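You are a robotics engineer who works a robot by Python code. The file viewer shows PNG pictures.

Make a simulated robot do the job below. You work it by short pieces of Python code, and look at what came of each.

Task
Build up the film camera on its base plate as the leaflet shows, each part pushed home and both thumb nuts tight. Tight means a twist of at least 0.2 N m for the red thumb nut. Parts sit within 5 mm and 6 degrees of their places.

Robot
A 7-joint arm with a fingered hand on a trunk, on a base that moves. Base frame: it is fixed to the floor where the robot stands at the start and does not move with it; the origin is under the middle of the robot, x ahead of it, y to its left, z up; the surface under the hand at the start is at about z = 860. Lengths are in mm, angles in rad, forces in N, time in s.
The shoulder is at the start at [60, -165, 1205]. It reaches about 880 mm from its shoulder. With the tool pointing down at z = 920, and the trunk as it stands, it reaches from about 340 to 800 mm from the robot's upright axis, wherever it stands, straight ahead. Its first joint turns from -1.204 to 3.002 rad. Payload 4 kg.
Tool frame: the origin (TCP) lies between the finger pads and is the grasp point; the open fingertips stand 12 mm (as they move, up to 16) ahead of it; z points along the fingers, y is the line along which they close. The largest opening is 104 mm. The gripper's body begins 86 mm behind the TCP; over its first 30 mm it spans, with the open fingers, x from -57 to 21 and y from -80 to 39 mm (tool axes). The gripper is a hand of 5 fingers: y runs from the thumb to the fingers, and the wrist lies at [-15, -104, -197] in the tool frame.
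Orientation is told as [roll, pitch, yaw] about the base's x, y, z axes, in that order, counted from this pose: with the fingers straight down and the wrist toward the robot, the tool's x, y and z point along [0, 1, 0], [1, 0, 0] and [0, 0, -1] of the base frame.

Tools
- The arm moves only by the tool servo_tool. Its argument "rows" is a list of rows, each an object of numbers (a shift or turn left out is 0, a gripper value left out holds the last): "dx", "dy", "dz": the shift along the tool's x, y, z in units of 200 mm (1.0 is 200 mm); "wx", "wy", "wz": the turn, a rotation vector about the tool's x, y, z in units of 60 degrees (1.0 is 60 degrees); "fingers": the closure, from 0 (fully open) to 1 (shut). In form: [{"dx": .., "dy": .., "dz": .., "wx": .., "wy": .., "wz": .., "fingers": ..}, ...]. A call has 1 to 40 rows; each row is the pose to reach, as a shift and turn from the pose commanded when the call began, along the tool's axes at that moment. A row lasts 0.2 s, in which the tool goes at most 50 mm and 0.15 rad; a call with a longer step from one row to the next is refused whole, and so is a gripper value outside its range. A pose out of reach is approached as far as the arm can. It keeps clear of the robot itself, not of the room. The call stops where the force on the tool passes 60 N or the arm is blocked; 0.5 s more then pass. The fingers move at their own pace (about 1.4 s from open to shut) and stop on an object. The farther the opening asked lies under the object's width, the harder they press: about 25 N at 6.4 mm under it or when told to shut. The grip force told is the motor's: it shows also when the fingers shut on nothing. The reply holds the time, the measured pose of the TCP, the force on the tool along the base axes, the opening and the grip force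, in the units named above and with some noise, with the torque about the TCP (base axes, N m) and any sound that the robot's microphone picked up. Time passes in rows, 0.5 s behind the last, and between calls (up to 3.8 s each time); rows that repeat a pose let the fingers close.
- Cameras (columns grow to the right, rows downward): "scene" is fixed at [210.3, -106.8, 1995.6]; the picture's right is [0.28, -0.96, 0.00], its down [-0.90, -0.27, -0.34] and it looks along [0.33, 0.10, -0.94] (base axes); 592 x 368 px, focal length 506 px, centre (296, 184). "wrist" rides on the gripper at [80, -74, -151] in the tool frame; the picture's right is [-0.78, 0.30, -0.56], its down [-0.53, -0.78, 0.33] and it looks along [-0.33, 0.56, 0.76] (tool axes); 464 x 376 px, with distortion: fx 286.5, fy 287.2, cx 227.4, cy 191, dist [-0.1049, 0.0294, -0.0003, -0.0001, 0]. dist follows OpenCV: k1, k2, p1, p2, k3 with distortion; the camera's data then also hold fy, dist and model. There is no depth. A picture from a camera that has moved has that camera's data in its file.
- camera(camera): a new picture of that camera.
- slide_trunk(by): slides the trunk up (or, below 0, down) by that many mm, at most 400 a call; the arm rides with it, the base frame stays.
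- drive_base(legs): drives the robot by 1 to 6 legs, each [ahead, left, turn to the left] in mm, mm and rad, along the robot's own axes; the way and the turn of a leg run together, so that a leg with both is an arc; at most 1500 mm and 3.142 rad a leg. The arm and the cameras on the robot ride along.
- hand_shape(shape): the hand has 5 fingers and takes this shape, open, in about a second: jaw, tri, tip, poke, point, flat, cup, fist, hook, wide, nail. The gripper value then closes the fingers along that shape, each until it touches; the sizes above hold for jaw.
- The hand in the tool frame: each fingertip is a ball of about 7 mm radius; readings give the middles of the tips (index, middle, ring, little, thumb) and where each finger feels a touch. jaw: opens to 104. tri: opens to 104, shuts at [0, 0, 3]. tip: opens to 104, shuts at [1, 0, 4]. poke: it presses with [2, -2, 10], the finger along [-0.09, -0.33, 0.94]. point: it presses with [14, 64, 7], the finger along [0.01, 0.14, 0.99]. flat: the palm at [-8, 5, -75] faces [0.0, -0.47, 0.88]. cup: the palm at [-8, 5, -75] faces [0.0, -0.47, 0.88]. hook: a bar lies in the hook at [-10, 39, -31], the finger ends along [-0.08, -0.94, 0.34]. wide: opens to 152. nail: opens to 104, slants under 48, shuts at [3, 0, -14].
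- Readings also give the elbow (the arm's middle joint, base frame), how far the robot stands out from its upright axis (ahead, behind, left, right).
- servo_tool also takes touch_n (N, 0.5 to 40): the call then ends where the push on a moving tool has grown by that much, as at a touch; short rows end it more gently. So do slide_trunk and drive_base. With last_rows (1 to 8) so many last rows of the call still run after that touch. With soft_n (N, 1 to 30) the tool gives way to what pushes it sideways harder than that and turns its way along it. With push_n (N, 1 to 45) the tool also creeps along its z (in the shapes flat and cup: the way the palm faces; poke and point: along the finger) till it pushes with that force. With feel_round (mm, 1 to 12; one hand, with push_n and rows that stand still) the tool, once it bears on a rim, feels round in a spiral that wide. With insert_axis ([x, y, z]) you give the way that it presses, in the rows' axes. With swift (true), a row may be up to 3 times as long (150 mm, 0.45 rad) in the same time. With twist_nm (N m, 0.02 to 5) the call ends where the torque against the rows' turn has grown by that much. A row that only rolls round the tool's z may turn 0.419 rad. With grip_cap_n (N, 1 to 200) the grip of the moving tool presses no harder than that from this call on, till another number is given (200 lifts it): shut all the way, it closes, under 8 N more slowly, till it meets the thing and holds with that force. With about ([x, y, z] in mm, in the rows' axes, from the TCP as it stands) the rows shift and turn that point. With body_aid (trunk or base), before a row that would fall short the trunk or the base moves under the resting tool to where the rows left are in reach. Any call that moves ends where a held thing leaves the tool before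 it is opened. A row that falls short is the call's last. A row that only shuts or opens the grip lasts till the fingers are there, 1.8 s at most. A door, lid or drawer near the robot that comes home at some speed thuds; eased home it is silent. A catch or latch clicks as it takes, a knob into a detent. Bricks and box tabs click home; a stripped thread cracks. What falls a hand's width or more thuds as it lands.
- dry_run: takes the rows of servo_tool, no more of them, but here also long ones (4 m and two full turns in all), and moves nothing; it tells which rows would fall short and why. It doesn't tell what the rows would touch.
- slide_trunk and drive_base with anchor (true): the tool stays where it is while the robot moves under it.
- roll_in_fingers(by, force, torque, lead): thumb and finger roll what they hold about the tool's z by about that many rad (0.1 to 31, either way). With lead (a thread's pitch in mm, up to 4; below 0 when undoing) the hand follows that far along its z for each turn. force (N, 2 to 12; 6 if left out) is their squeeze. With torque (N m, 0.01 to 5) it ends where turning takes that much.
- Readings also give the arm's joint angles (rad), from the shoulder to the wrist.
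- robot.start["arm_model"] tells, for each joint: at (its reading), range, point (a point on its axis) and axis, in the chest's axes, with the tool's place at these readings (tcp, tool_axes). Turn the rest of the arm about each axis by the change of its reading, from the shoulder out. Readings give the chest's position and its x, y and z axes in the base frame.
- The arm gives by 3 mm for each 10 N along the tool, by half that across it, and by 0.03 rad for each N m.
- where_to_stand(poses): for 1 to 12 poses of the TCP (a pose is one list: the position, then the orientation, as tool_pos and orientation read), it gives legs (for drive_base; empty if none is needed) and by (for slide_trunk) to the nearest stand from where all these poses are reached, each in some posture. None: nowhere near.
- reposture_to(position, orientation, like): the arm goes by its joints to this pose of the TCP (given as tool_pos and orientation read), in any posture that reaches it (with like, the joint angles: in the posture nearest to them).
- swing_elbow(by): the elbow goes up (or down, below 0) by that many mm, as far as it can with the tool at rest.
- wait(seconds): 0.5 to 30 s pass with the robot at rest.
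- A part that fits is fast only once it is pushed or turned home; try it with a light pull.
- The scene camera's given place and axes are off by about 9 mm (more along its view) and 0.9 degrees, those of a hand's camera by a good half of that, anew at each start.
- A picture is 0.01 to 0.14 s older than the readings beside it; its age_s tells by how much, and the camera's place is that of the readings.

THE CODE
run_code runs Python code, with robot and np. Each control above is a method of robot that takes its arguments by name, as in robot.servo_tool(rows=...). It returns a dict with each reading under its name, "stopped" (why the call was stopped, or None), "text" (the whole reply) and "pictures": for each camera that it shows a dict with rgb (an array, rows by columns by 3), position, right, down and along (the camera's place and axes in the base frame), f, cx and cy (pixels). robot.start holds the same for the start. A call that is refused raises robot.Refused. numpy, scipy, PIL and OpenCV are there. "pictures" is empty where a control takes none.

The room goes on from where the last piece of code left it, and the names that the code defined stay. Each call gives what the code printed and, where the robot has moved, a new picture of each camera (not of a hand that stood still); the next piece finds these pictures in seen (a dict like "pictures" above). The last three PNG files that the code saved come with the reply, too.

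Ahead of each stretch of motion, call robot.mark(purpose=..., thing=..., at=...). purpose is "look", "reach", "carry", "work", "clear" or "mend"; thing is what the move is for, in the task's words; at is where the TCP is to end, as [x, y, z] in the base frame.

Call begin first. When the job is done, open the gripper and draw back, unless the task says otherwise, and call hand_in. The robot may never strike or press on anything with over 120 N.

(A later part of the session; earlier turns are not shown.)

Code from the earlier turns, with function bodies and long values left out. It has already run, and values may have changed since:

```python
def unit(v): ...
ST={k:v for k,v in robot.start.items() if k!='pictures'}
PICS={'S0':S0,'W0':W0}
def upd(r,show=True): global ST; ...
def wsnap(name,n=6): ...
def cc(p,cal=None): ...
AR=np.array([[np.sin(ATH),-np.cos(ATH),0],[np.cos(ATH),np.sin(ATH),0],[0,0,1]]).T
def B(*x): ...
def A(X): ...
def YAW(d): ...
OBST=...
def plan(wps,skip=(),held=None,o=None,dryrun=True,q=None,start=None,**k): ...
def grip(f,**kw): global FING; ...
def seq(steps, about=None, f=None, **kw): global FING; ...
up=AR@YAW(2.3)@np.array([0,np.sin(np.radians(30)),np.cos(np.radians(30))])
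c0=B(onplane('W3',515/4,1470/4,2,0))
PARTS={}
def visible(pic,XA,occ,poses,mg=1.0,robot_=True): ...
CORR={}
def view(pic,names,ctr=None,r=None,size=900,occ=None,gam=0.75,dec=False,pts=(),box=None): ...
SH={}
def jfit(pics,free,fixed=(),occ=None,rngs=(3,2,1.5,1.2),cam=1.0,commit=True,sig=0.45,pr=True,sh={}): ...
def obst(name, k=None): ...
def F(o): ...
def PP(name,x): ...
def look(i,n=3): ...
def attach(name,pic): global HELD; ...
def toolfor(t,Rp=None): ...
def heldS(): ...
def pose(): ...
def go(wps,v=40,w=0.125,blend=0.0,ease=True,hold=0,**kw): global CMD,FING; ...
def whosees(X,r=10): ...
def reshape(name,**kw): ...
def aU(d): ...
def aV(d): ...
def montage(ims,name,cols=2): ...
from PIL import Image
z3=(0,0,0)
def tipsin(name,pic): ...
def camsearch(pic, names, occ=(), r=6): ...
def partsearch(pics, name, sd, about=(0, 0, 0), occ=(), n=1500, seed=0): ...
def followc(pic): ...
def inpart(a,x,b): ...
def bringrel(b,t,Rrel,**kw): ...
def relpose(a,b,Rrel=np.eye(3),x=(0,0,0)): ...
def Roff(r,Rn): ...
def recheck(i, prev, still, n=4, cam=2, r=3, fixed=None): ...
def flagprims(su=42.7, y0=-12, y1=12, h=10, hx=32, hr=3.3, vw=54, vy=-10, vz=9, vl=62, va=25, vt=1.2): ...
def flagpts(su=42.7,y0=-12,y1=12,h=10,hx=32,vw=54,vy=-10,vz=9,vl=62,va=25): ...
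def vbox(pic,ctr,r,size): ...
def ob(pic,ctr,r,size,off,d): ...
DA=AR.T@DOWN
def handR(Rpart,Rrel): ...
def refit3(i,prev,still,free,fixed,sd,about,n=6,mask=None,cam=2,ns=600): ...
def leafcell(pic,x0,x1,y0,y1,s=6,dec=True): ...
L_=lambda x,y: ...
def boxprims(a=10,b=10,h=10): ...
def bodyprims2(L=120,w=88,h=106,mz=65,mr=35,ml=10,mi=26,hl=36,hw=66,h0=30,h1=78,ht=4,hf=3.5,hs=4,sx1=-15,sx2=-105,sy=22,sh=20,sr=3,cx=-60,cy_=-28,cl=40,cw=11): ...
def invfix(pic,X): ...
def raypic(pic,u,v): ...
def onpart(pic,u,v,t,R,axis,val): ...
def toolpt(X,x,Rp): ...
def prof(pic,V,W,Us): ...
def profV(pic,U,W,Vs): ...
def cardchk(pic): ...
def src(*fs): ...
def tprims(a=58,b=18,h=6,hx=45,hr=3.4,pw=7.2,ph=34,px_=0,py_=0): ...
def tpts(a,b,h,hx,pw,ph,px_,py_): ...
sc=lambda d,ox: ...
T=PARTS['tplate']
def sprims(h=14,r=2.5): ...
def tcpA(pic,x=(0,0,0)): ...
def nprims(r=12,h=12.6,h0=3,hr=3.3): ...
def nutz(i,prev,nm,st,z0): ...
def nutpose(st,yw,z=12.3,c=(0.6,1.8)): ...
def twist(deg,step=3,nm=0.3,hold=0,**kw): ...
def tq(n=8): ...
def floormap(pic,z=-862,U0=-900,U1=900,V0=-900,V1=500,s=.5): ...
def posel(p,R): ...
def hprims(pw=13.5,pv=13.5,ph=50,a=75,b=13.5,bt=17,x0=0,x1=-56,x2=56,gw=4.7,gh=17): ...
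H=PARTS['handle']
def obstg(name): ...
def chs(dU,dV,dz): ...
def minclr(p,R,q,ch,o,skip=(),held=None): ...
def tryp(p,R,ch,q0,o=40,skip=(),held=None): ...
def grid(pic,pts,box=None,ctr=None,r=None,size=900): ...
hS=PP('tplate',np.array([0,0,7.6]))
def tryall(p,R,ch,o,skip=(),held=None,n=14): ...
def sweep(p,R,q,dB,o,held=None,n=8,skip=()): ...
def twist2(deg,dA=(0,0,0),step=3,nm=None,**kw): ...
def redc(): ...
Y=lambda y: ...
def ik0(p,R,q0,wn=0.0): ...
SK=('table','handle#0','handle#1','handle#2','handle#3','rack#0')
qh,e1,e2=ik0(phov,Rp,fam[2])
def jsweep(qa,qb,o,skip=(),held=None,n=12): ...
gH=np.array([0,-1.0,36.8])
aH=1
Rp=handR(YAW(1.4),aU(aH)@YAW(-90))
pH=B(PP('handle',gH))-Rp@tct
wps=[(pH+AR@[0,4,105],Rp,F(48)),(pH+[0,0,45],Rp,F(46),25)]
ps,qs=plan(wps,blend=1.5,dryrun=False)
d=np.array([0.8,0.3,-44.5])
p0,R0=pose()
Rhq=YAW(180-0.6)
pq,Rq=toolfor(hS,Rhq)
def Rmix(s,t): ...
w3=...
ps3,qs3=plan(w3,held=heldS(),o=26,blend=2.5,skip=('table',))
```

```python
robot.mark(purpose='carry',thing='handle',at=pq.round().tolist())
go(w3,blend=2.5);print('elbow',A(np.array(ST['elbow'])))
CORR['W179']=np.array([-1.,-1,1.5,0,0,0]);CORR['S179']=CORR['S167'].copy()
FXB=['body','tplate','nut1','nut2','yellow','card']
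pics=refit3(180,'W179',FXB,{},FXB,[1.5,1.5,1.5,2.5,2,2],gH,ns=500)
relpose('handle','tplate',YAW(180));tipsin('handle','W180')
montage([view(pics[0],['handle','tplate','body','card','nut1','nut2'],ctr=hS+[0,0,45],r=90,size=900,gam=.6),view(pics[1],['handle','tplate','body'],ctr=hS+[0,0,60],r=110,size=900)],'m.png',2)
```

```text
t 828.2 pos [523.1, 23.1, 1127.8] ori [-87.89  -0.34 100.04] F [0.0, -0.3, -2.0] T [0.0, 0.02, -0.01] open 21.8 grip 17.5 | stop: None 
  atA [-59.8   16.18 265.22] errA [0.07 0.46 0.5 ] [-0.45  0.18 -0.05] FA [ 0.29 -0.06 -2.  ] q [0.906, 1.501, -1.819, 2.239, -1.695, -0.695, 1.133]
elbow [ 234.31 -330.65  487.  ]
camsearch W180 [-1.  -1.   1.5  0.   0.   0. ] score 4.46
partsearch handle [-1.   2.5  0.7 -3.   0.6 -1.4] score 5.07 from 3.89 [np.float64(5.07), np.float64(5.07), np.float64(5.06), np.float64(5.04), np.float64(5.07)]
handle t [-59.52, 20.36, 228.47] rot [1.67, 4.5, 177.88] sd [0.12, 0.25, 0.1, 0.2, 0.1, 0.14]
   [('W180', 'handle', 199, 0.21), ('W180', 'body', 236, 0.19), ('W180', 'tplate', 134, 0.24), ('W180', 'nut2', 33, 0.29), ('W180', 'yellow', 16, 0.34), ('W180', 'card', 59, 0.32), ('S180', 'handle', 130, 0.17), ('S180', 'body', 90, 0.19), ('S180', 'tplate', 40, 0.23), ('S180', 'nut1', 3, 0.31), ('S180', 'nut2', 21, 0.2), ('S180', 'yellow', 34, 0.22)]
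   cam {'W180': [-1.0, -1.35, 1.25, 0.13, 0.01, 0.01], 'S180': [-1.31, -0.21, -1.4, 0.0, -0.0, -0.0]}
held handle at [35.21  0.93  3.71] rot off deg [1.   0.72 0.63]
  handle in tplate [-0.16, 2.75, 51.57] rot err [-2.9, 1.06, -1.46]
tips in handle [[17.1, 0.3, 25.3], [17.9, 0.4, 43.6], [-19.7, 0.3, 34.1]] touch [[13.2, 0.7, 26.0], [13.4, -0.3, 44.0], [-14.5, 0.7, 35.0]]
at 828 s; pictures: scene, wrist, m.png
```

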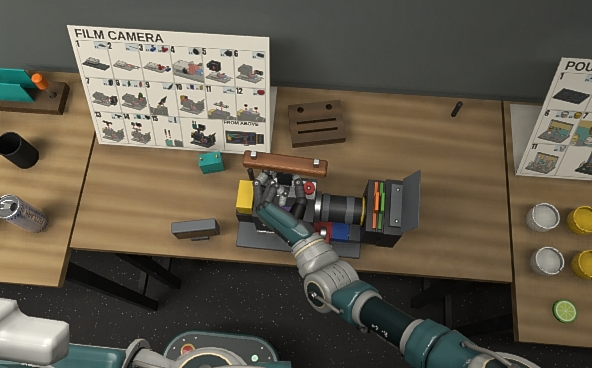

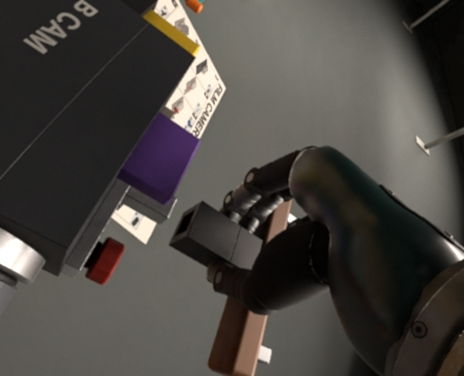

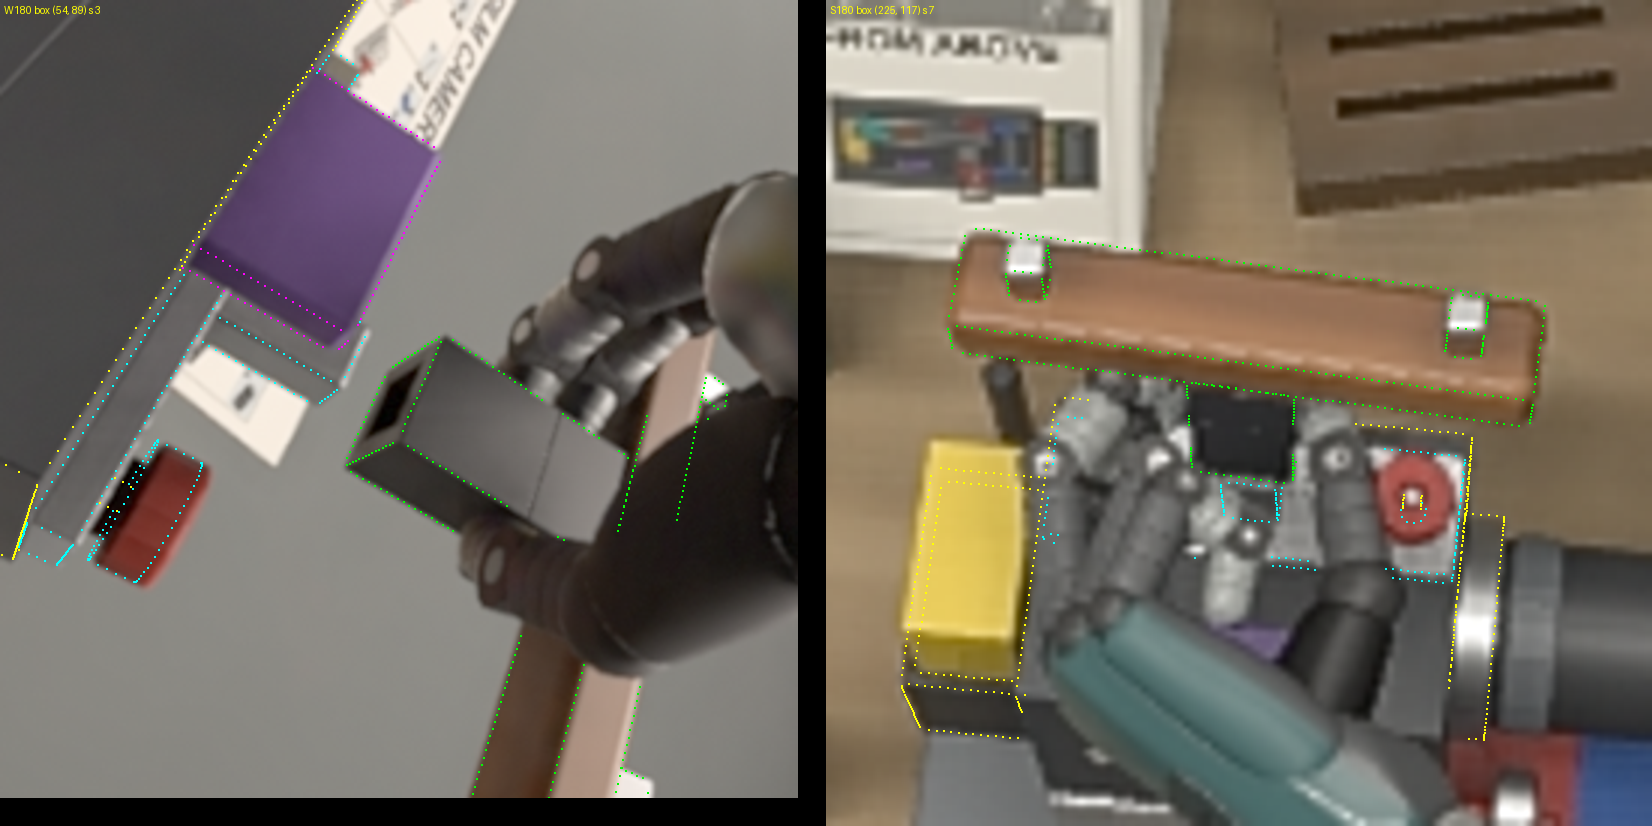

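```python
pp=['W180','S180','W175','W176','W173','W168','W164','W160','W151']
for k in pp:
    if k not in CORR: CORR[k]=CORR['W175'].copy();camsearch(k,['body','tplate','card'],r=3)
jfit(pp,{'tplate':[.5,.5,.01,.01,.01,.5],'nut1':[.7,.7,1,.01,.01,.01],'nut2':[.7,.7,1,.01,.01,.01],'card':[.3,.5,.7,1.5,.3,.3]},fixed=['body','yellow'],occ=['body','tplate','nut1','nut2','card','yellow'],cam=2,rngs=(1.5,1.2,1.2),sh={'tplate':dict(h=.7,ph=1,pw=.3)})
obst('tplate');obst('nut1');obst('nut2')
jfit(['W180','S180'],{'handle':[1,1,1,1,1,1]},fixed=FXB,cam=2,rngs=(1.5,1.2));attach('handle','W180');relpose('handle','tplate',YAW(180))
hS=PP('tplate',[0,0,SH['tplate'][1]['h']]);pq,Rq=toolfor(hS,T['R']@YAW(180))
plan([(pq+[0,0,33],Rq),(pq,Rq)],o=23,dryrun=False);plan([(pq,Rq)],start=(pq+[0,0,1],Rq),o=36,dryrun=False)
```

```text
camsearch W176 [-1.1 -1.   2.4 -0.1 -0.3 -0.4] score 4.59
tplate t [-59.84, 17.65, 176.91] rot [0.0, -0.0, -0.59] sd [0.03, 0.03, 0.01, 0.01, 0.01, 0.04]
nut1 t [-104.98, 17.88, 185.65] rot [-0.0, 0.0, -0.0] sd [0.04, 0.05, 0.1, 0.01, 0.01, 0.01]
nut2 t [-15.15, 17.89, 185.57] rot [-0.0, -0.0, -0.0] sd [0.05, 0.06, 0.09, 0.01, 0.01, 0.01]
card t [-60.22, -34.73, 175.58] rot [-68.28, 68.11, 70.02] sd [0.06, 0.08, 0.06, 0.18, 0.15, 0.1]
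  shape tplate {'h': (7.5, 0.0), 'ph': (37.6, 0.1), 'pw': (7.6, 0.0)}
   [('W180', 'tplate', 135, 0.18), ('W180', 'nut2', 44, 0.52), ('W180', 'card', 65, 0.18), ('W180', 'body', 236, 0.2), ('W180', 'yellow', 17, 0.48), ('S180', 'tplate', 51, 0.28), ('S180', 'nut1', 3, 0.15), ('S180', 'nut2', 22, 0.21), ('S180', 'body', 93, 0.14), ('S180', 'yellow', 34, 0.22), ('W175', 'tplate', 162, 0.24), ('W175', 'nut1', 64, 0.19), ('W175', 'nut2', 63, 0.22), ('W175', 'card', 53, 0.33), ('W175', 'body', 228, 0.11), ('W175', 'yellow', 57, 0.18), ('W176', 'tplate', 187, 0.19), ('W176', 'nut1', 71, 0.21), ('W176', 'nut2', 25, 0.17), ('W176', 'card', 47, 0.13), ('W176', 'body', 224, 0.21), ('W176', 'yellow', 53, 0.38), ('W173', 'tplate', 251, 0.31), ('W173', 'nut1', 72, 0.35), ('W173', 'nut2', 64, 0.24), ('W173', 'card', 47, 0.24), ('W173', 'body', 208, 0.21), ('W173', 'yellow', 28, 0.44), ('W168', 'tplate', 181, 0.27), ('W168', 'nut1', 65, 0.23), ('W168', 'nut2', 64, 0.14), ('W168', 'card', 55, 0.38), ('W168', 'body', 234, 0.1), ('W168', 'yellow', 60, 0.19), ('W164', 'tplate', 205, 0.18), ('W164', 'nut1', 72, 0.31), ('W164', 'nut2', 69, 0.18), ('W164', 'card', 70, 0.24), ('W164', 'body', 183, 0.15), ('W164', 'yellow', 40, 0.25), ('W160', 'tplate', 171, 0.29), ('W160', 'nut1', 55, 0.14), ('W160', 'nut2', 35, 0.27), ('W160', 'card', 65, 0.6), ('W160', 'body', 249, 0.15), ('W160', 'yellow', 52, 0.35), ('W151', 'tplate', 66, 0.22), ('W151', 'nut1', 64, 0.23), ('W151', 'body', 186, 0.17), ('W151', 'yellow', 78, 0.17)]
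   cam {'W180': [-1.34, -1.98, 1.23, 0.16, 0.0, -0.21], 'S180': [-1.04, -0.56, -0.42, 0.0, -0.0, -0.0], 'W175': [-0.45, -1.35, 2.26, 0.08, 0.05, -0.36], 'W176': [0.3, -1.83, 2.05, 0.03, 0.03, -0.4], 'W173': [-0.06, -1.64, 2.65, 0.2, 0.1, -0.35], 'W168': [-0.12, -1.49, 2.05, 0.09, -0.04, -0.32], 'W164': [-1.08, -2.13, 2.29, -0.0, -0.04, -0.31], 'W160': [-0.14, -1.29, 1.09, 0.05, 0.12, -0.42], 'W151': [-0.58, -1.89, 2.22, 0.02, -0.09, -0.21]}
handle t [-59.75, 20.73, 228.35] rot [1.7, 3.86, 177.85] sd [0.11, 0.23, 0.09, 0.18, 0.09, 0.14]
   [('W180', 'handle', 182, 0.15), ('W180', 'body', 234, 0.19), ('W180', 'tplate', 136, 0.19), ('W180', 'nut2', 45, 0.51), ('W180', 'yellow', 16, 0.49), ('W180', 'card', 64, 0.17), ('S180', 'handle', 129, 0.15), ('S180', 'body', 90, 0.14), ('S180', 'tplate', 40, 0.22), ('S180', 'nut1', 3, 0.13), ('S180', 'nut2', 22, 0.2), ('S180', 'yellow', 34, 0.2)]
   cam {'W180': [-1.34, -1.98, 1.21, 0.18, -0.0, -0.21], 'S180': [-1.0, -0.58, -0.42, 0.0, -0.0, -0.0]}
held handle at [35.24  0.84  3.71] rot off deg [1.26 0.26 0.65]
  handle in tplate [0.06, 3.09, 51.45] rot err [-2.5, 1.08, -1.51]
rows 3 err 0.0 q [0.81, 1.41, -1.83, 2.09, -1.83, -0.8, 1.19] margin [1.96, 1.08, 0.73, 0.31, 1.03, 1.2, 1.81] elbowA [ 232.37 -314.01  461.27]
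clear: [('tplate#1', 2, 'row2', 's0'), ('card#0', 3, 'row2', 's3'), ('nut1#0', 4, 'row2', 's1'), ('nut2#0', 13, 'row2', 's18'), ('tplate#0', 16, 'row2', 's1')]
rows 2 err 0.0 q [0.82, 1.41, -1.84, 2.09, -1.83, -0.81, 1.19] margin [1.98, 1.16, 0.71, 0.42, 1.03, 1.2, 1.81] elbowA [ 232.35 -313.52  461.57]
clear: [('nut1#0', 3, 'row1', 's1'), ('card#0', 5, 'row1', 's3'), ('tplate#1', 8, 'row0', 's0'), ('nut2#0', 13, 'row1', 's18'), ('tplate#0', 16, 'row1', 's1')]
at 828 s; pictures: none, as the robot has not moved
```

```python
for n in ('nut1','nut2'):
    reshape(n,h=14.1,h0=5.1);PARTS[n]['t'][2]=184.45;obst(n)
bringrel('tplate',[0,0,37.6+3.5],YAW(180))
pics=refit3(181,'W180',FXB,{},FXB,[.6,.6,.6,.7,.7,.7],gH,ns=200)
relpose('handle','tplate',YAW(180))
montage([view(pics[0],['handle','tplate'],ctr=hS+[0,0,32],r=45,size=900,gam=.55),view(pics[0],[],ctr=hS+[20,0,22],r=50,size=900,gam=.5)],'m.png',2)
```

```text
t 829.1 pos [518.7, 23.4, 1117.9] ori [-90.41   0.97 101.3 ] F [-0.2, -0.7, -2.0] T [0.0, 0.01, 0.01] open 21.9 grip 18.6 | stop: None 
  moved [-2.2  -6.04 -8.97] [ 2.4  -1.28  1.36] nowA [-61.58  10.38 256.47] FA [ 0.65 -0.33 -2.  ] TA [-0.01, 0.0, 0.01]
camsearch W181 [-3.  -2.8  2.   0.2 -0.  -0.2] score 4.71
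partsearch handle [-0.3  0.4 -0.1 -0.6 -0.2 -0.1] score 4.94 from 4.78 [np.float64(4.94), np.float64(4.94), np.float64(4.94), np.float64(4.92), np.float64(4.94)]
handle t [-59.66, 17.36, 218.81] rot [-1.16, 0.95, 179.48] sd [0.14, 0.29, 0.14, 0.23, 0.11, 0.14]
   [('W181', 'handle', 185, 0.25), ('W181', 'body', 249, 0.16), ('W181', 'tplate', 83, 0.37), ('W181', 'nut2', 47, 0.44), ('W181', 'yellow', 18, 0.94), ('W181', 'card', 63, 0.3), ('S181', 'handle', 135, 0.2), ('S181', 'body', 92, 0.16), ('S181', 'tplate', 43, 0.23), ('S181', 'nut1', 9, 0.09), ('S181', 'nut2', 25, 0.23), ('S181', 'yellow', 35, 0.19), ('S181', 'card', 1, 0.03)]
   cam {'W181': [-3.18, -3.66, 2.23, -0.06, 0.11, -0.29], 'S181': [-0.95, -0.56, -0.5, 0.0, -0.0, -0.0]}
held handle at [35.48  0.77  3.57] rot off deg [1.11 1.04 0.19]
  handle in tplate [0.18, -0.28, 41.91] rot err [-0.61, -0.74, 0.08]
at 829 s; pictures: scene, wrist, m.png
```

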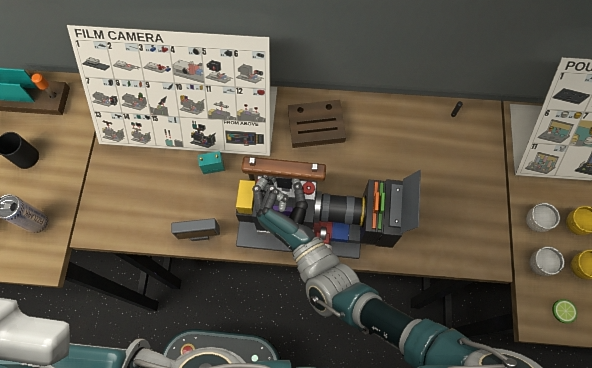

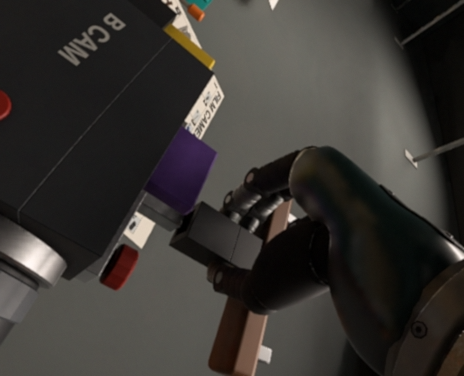

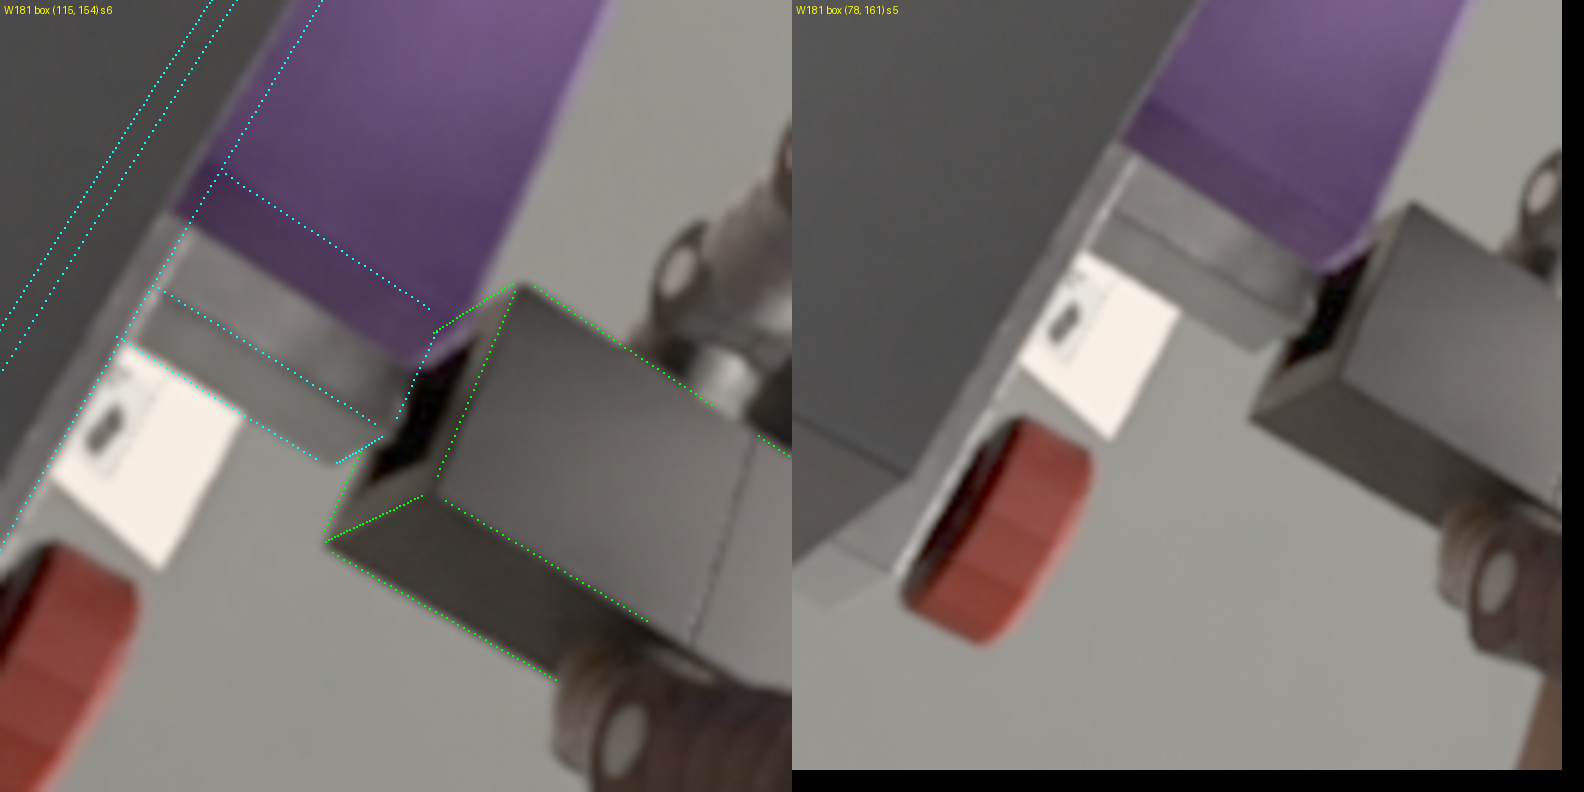

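```python
seq([([-.1,.2,-z],z3) for z in (2,4,6,8,11,15,19,23,27,30,33,35,37,39)],touch_n=5)
print(ST.get('heard'),ST.get('touch'))
pics=refit3(182,'W181',FXB,{},FXB,[.6,.6,1,1,1,1],gH,ns=200)
relpose('handle','tplate',YAW(180))
montage([view(pics[0],['handle','tplate','card'],ctr=hS+[0,0,32],r=70,size=900,gam=.55),view(pics[1],['handle','tplate','body'],ctr=hS+[0,0,50],r=110,size=900)],'m.png',2)
```

```text
t 832.5 pos [518.2, 21.7, 1083.6] ori [-90.58   0.69 101.36] F [-0.3, -1.1, 0.8] T [0.05, 0.01, 0.03] open 21.0 grip 18.2 | stop: stopped in row 14: the force on the tool changed by as much as was asked; the commanded pose now lies on the row's line, as far along as the tool got {'stopped in row 14': "the force on the tool changed by as much as was asked; the commanded pose now lies on the row's line, as far along as the tool got"}
  moved [  0.17   1.21 -34.84] [0.23 0.12 0.  ] nowA [-61.42  11.58 221.63] FA [ 1.02 -0.51  0.8 ] TA [-0.0, 0.05, 0.03]
None [[8.8, 12.7, 4.1], [-9.1, 12.5, 3.1], None, None, [0.1, -15.1, 2.8]]
camsearch W182 [-2.  -3.   1.5 -0.1  0.1 -0.3] score 4.28
partsearch handle [ 0.4 -0.4  0.3  0.2 -0.7 -0. ] score 5.12 from 4.64 [np.float64(5.12), np.float64(5.12), np.float64(5.12), np.float64(5.12), np.float64(5.12)]
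handle t [-59.47, 17.34, 184.75] rot [-1.81, 0.16, 179.83] sd [0.19, 0.38, 0.22, 0.31, 0.15, 0.16]
   [('W182', 'handle', 113, 0.26), ('W182', 'body', 418, 0.19), ('W182', 'tplate', 17, 0.21), ('W182', 'nut2', 20, 0.35), ('W182', 'yellow', 19, 0.41), ('W182', 'card', 44, 0.21), ('S182', 'handle', 130, 0.22), ('S182', 'body', 96, 0.18), ('S182', 'tplate', 33, 0.45), ('S182', 'nut1', 13, 0.31), ('S182', 'nut2', 21, 0.29), ('S182', 'yellow', 35, 0.2), ('S182', 'card', 15, 0.48)]
   cam {'W182': [-2.69, -3.5, 2.81, -0.37, -0.23, -0.57], 'S182': [-1.18, -0.49, -0.48, 0.0, -0.0, -0.0]}
held handle at [35.51 -0.32  3.01] rot off deg [ 1.03  1.07 -0.69]
  handle in tplate [0.37, -0.3, 7.85] rot err [-0.1, -1.15, 0.43]
at 832 s; pictures: scene, wrist, m.png
```

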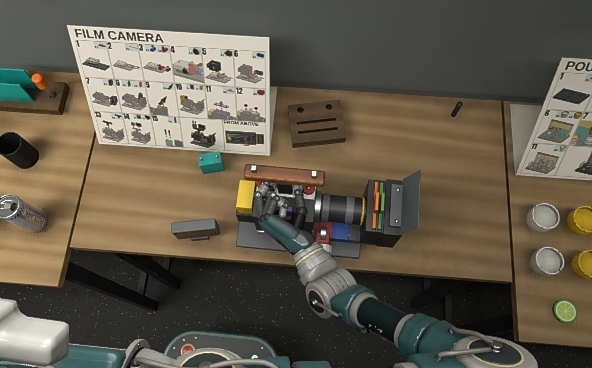

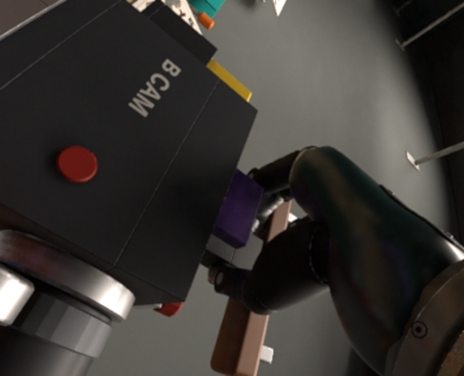

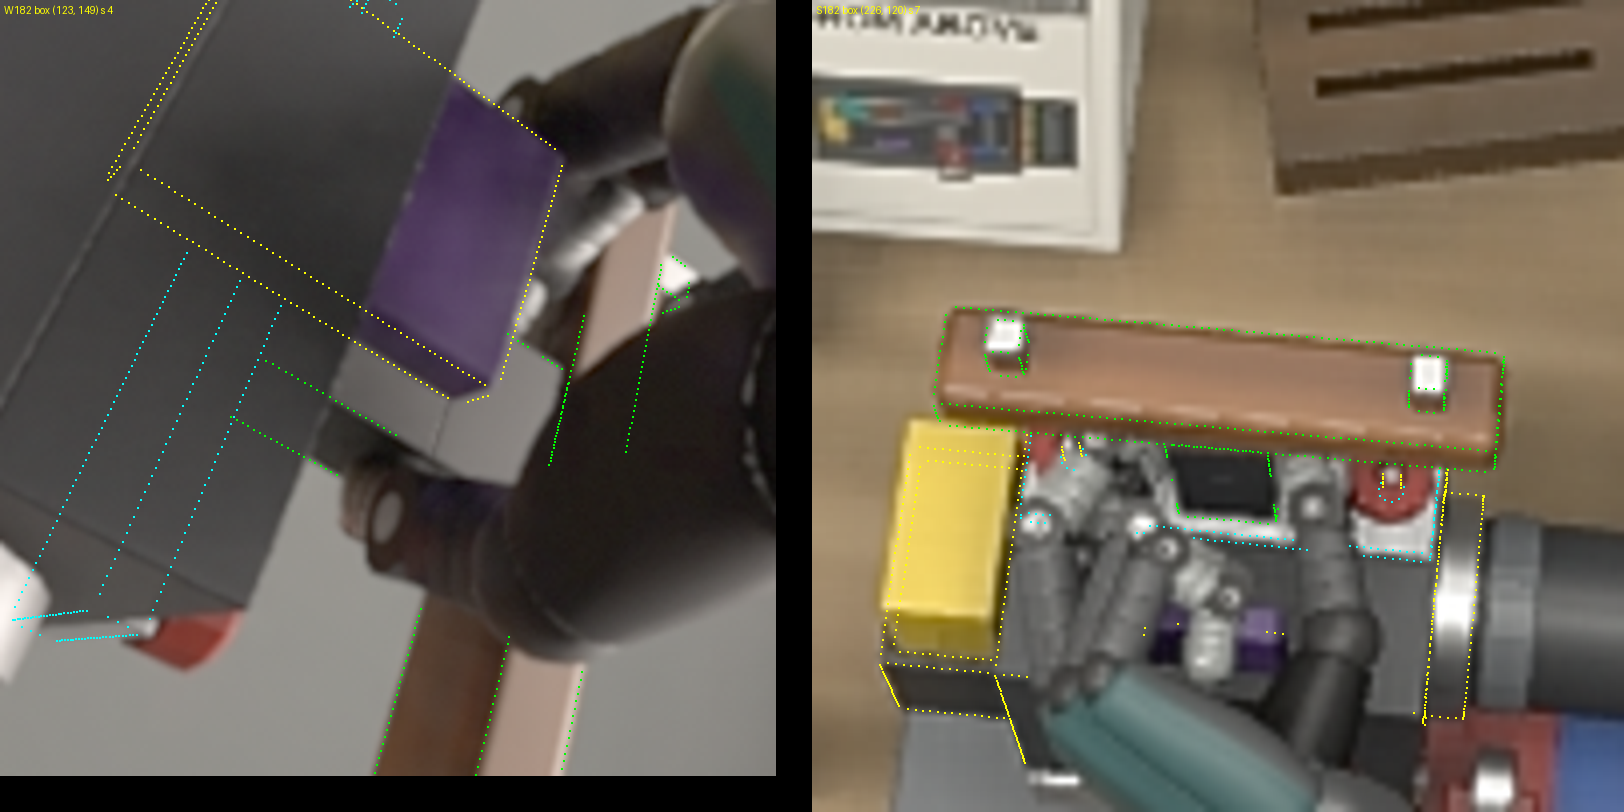

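```python
robot.mark(purpose='work',thing='handle',at=(pose()[0]-[0,0,2]).round().tolist())
seq([([0,0,-1.3*k],z3) for k in range(1,7)],touch_n=11)
print(ST.get('heard'),ST.get('touch'))
pics=refit3(183,'W182',FXB,{},FXB,[.6,.6,1,1,1,1],gH,ns=100)
relpose('handle','tplate',YAW(180))
print(whosees((-254,120,30),25)[:14]);print(whosees((-255,-51,45),40)[:14]);print(OBST['monitor'],OBST['teal'],[k for k in PARTS])
```

```text
t 834.0 pos [520.6, 23.5, 1079.7] ori [-91.1    0.57 101.24] F [-1.1, -2.4, 10.2] T [0.06, -0.04, -0.05] open 21.0 grip 17.9 | stop: None 
  moved [-0.87 -1.09 -2.73] [ 0.51  0.18 -0.07] nowA [-62.29  10.49 218.9 ] FA [ 2.14 -1.54 10.2 ] TA [0.05, 0.05, -0.05]
None [[9.5, 13.3, 4.2], [-8.7, 13.6, 2.9], None, None, [-2.4, -14.3, 2.4]]
camsearch W183 [-4.  -4.2  3.1 -0.4 -0.2 -0.6] score 4.10
partsearch handle [ 0.4  0.3  2.5 -1.  -0.2 -0.4] score 4.87 from 3.91 [np.float64(4.87), np.float64(4.84), np.float64(4.87), np.float64(4.85), np.float64(4.87)]
handle t [-59.06, 16.13, 184.19] rot [-1.69, 1.88, 179.52] sd [0.22, 0.43, 0.24, 0.35, 0.17, 0.19]
   [('W183', 'handle', 93, 0.22), ('W183', 'body', 451, 0.16), ('W183', 'tplate', 16, 0.46), ('W183', 'nut2', 17, 0.5), ('W183', 'yellow', 19, 0.17), ('W183', 'card', 46, 0.28), ('S183', 'handle', 132, 0.18), ('S183', 'body', 94, 0.18), ('S183', 'tplate', 32, 0.34), ('S183', 'nut1', 13, 0.4), ('S183', 'nut2', 20, 0.24), ('S183', 'yellow', 35, 0.2), ('S183', 'card', 13, 0.37)]
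   cam {'W183': [-4.2, -5.21, 3.02, -0.48, -0.1, -0.8], 'S183': [-1.08, -0.69, 0.01, 0.0, -0.0, -0.0]}
held handle at [33.27 -1.02  1.34] rot off deg [ 1.48  2.79 -0.67]
  handle in tplate [0.8, -1.51, 7.28] rot err [-1.2, -1.09, 0.13]
[('W112', 288), ('W122', 299), ('W34', 318), ('W121', 337), ('W151', 351), ('W153', 356), ('W64', 368), ('W63', 369), ('W118', 370), ('W119', 372), ('W116', 373), ('W117', 373), ('W115', 374), ('W120', 374)]
[('W163', 386), ('W165', 389), ('W162', 390), ('W58', 394), ('W161', 397), ('W139', 402), ('W160', 402), ('W57', 403), ('W138', 422), ('W46', 425), ('W137', 425), ('W69', 545), ('W68', 558), ('W67', 572)]
[-255.5  -51.     0.    95.    30.     0.    82. ] [-254.25  119.74   15.97   51.25   26.87    0.     52.58] ['base', 'rodN', 'rodF', 'red', 'blue', 'mbox', 'knob', 'body', 'lens', 'orange', 'green', 'rack', 'flag', 'yellow', 'card', 'tplate', 'nut1', 'stL', 'stR', 'nut0', 'nut2', 'handle']
at 834 s; pictures: scene, wrist
```

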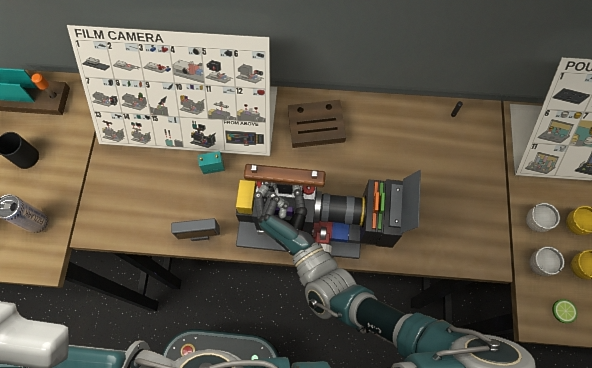

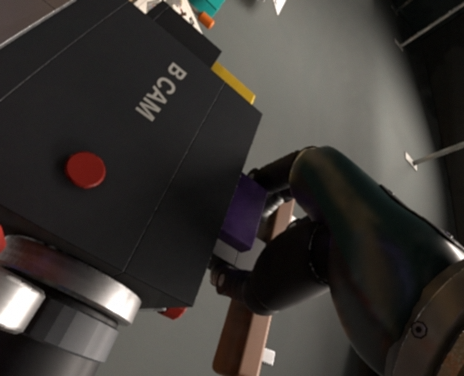

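```python
robot.mark(purpose='clear',thing='handle',at=(pose()[0]+AR@[0,-70,15]).round().tolist())
seq([([0,0,4],z3,1),([0,.5,6],z3,F(30)),([0,.5,7],z3,F(37))],grip_cap_n=8)
H['t']=hS.copy();H['R']=T['R']@YAW(180);obstg('handle')
res=[]
Xc=c0+e1*(-240)+up*50
for k in PICS:
    if k[0]!='W':continue
    c=cc(k);d=Xc-c['position'];z=d@c['along']
    if z<=0: continue
    u=np.array([d@c['right'],d@c['down']])/z*c['f']+[c['cx'],c['cy']];n_=np.cross(e1,up)
    if 20<u[0]<444 and 20<u[1]<356 and visible(k,A(Xc-n_*np.sign(d@n_)*3)[None],[],{}).all(): res.append((round(np.linalg.norm(d)/np.sqrt(abs(d@n_)/np.linalg.norm(d))*z/np.linalg.norm(d)),k))
res.sort();print(res[:14])
montage([leafcell(r[1],-350,-5,5,100,5) for r in res[:4]],'m.png',1)
```

```text
t 835.7 pos [519.6, 24.6, 1082.1] ori [-90.58   0.8  101.36] F [0.6, -0.1, -0.6] T [0.0, 0.02, 0.02] open 36.9 grip 0.1 | stop: None 
  moved [0.74 3.01 2.05] [-0.55 -0.17  0.07] nowA [-61.54  13.5  220.95] FA [ 0.21  0.57 -0.6 ] TA [-0.02, 0.0, 0.02]
Traceback (most recent call last):
  File "code379", line 10, in <module>
    u=np.array([d@c['right'],d@c['down']])/z*c['f']+[c['cx'],c['cy']];n_=np.cross(e1,up)
                                                                         ~~~~~~~~^^^^^^^
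ValueError: At least one array has zero dimension
at 836 s; pictures: scene, wrist
```

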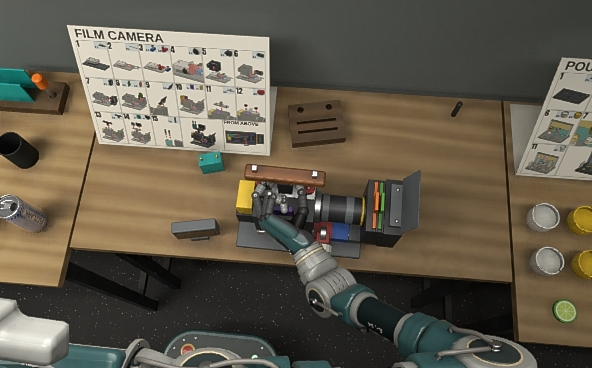

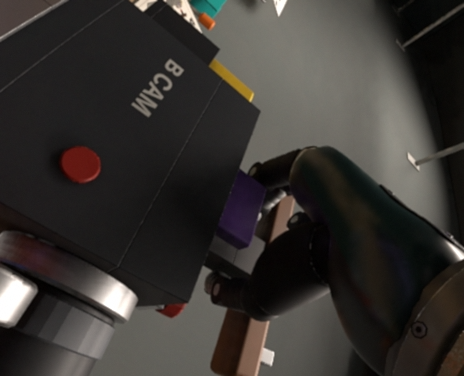

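```python
e1=unit(np.array([up[1],-up[0],0.]));print(e1,c0,up)
res=[]
Xc=c0+e1*(-240)+up*50;n_=np.cross(e1,up)
for k in PICS:
    if k[0]!='W':continue
    c=cc(k);d=Xc-c['position'];z=d@c['along']
    if z<=0: continue
    u=np.array([d@c['right'],d@c['down']])/z*c['f']+[c['cx'],c['cy']]
    if 20<u[0]<444 and 20<u[1]<356 and visible(k,A(Xc-n_*np.sign(d@n_)*3)[None],[],{}).all(): res.append((round(np.linalg.norm(d)/np.sqrt(abs(d@n_)/np.linalg.norm(d))*z/np.linalg.norm(d)),k))
res.sort();print(res[:14])
montage([leafcell(r[1],-350,-5,5,100,5) for r in res[:4]],'m.png',1)
```

```text
[ 0.23 -0.97  0.  ] [653.32 108.88 862.8 ] [0.49 0.12 0.87]
[(266, 'W113'), (290, 'W112'), (312, 'W4'), (323, 'W118'), (328, 'W119'), (332, 'W115'), (333, 'W117'), (333, 'W120'), (334, 'W116'), (347, 'W114'), (376, 'W102'), (448, 'W152'), (454, 'W150'), (456, 'W148')]
at 836 s; pictures: m.png
```

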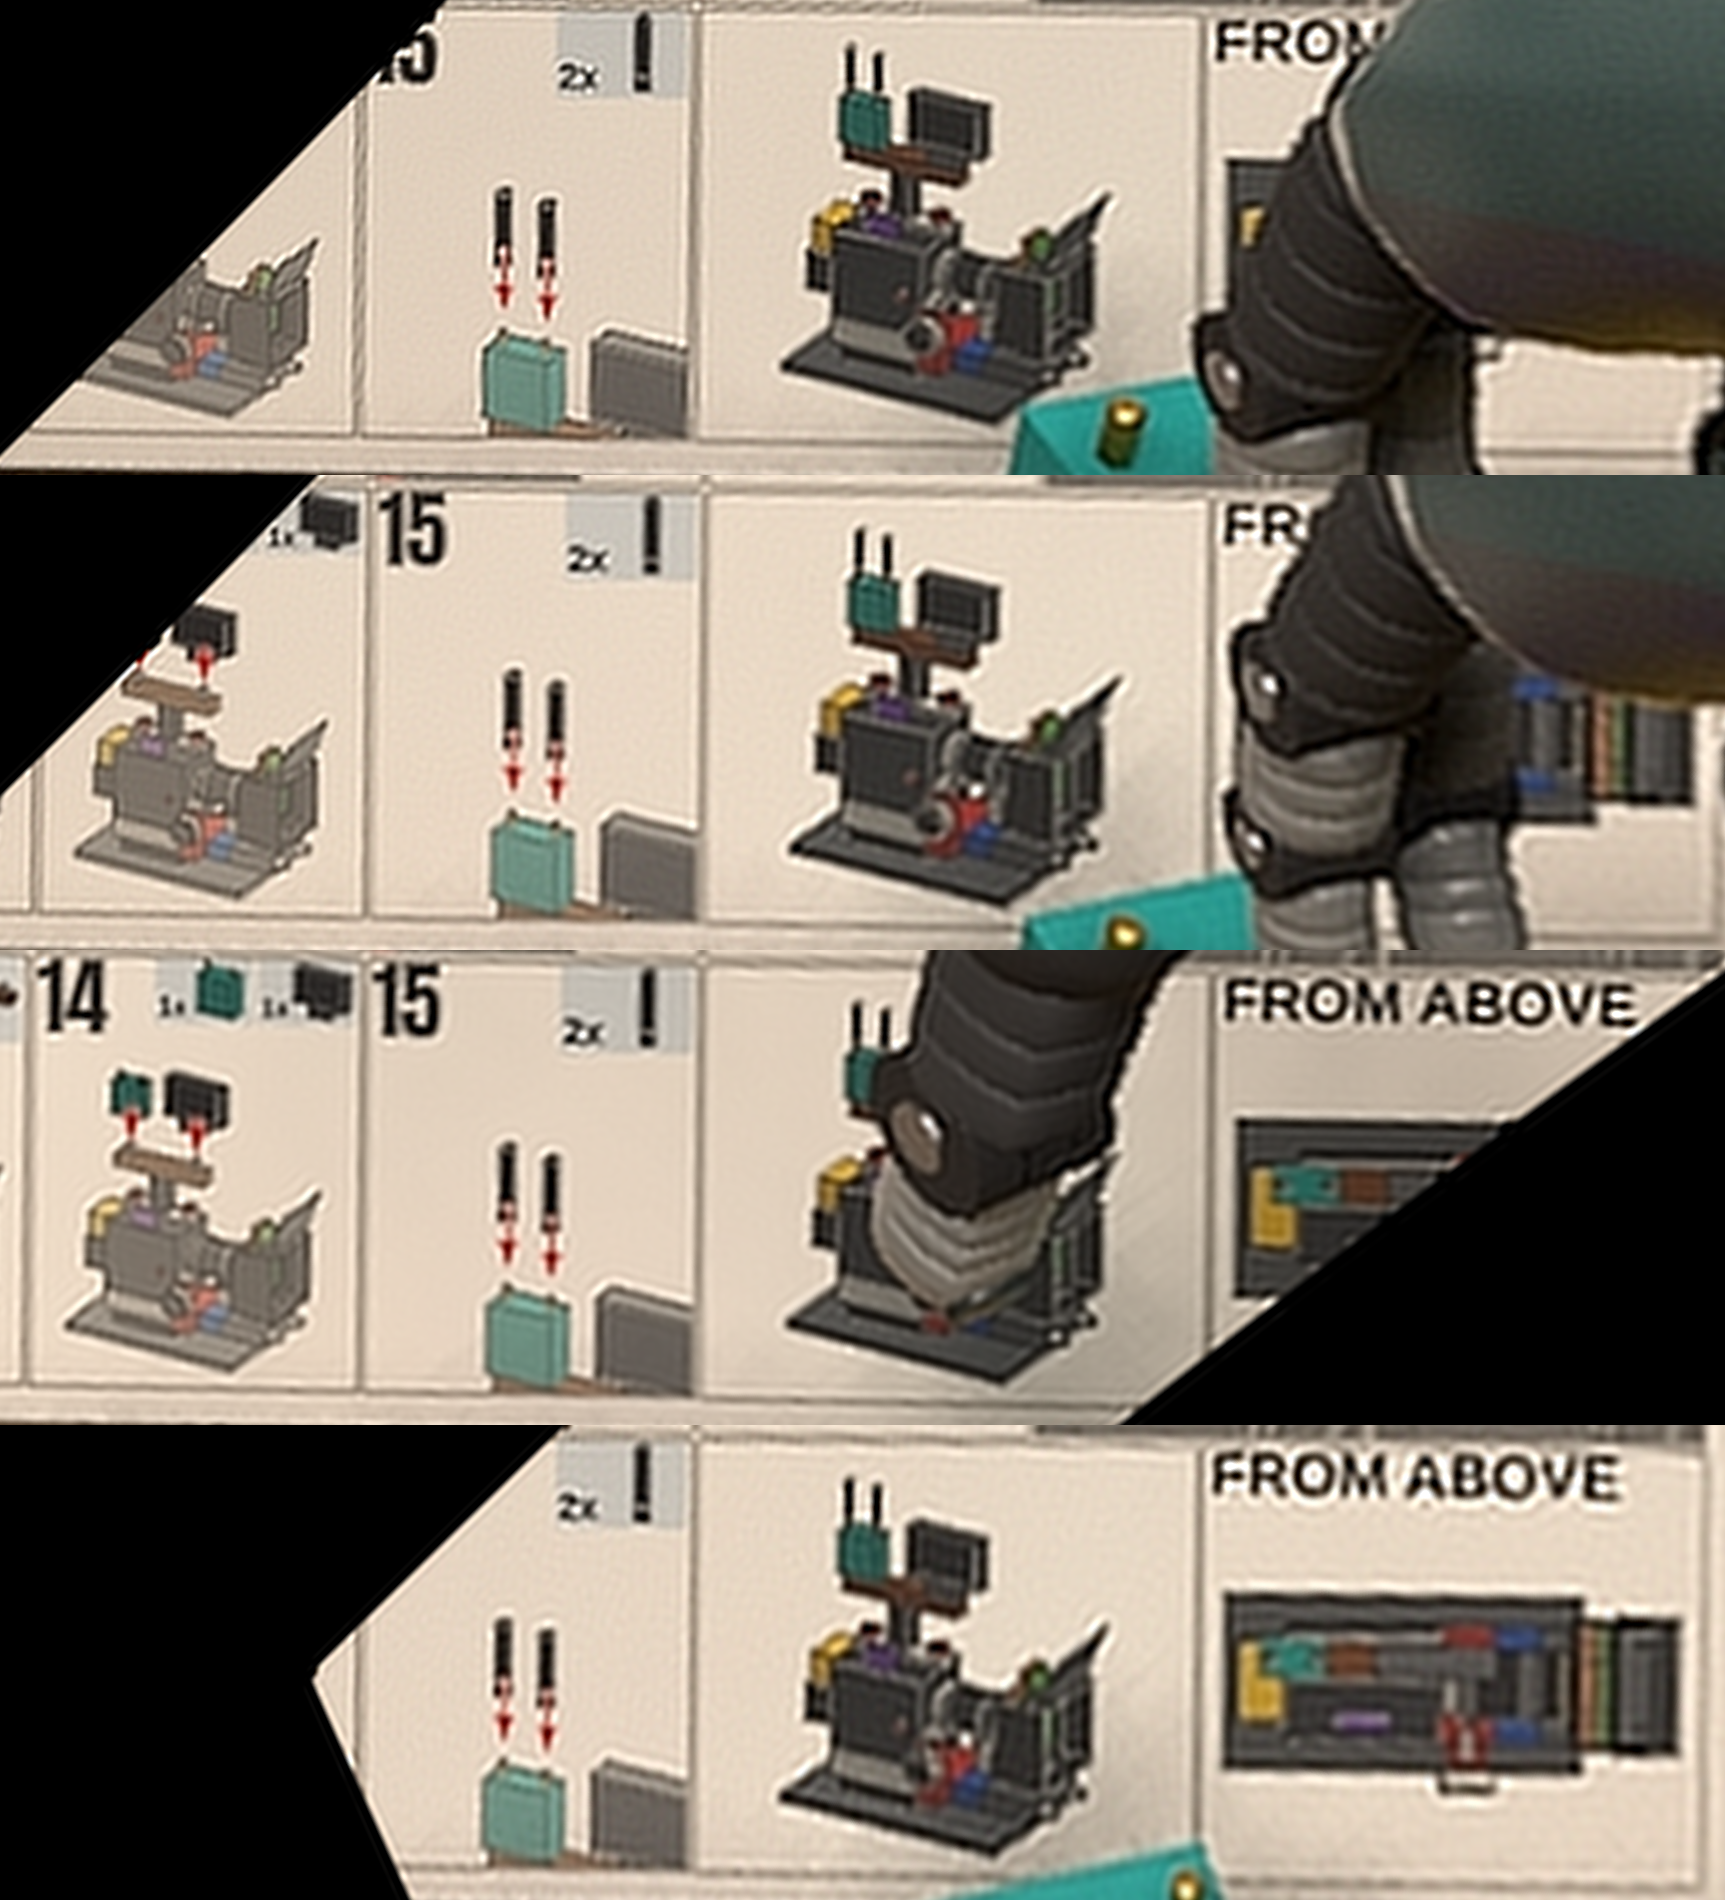

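```python
def gam(I,g=.55): return Image.fromarray((255*(np.asarray(I)/255.)**g).astype(np.uint8))
ims=[gam(leafcell(k,-190,-140,55,98,14,dec=False)) for k in ('W113','W112','W118')]+[gam(leafcell(k,-260,-205,8,45,12,dec=False)) for k in ('W113',)]+[gam(leafcell('W4',-335,-275,55,98,12,dec=False))]
ims+=[view(k,[],ctr=(-255,-51,45),r=70,size=600,gam=.55) for k in ('W163','W139','W58','W112')]
montage(ims,'m.png',3)
montage([view(k,[],ctr=(-254,120,30),r=50,size=480,gam=.6) for k in ('W112','W122','W34','W121','W151','W153','W143','S183')],'m2.png',4)
```

```text
montage scaled by 0.917
at 836 s; pictures: m.png, m2.png
```

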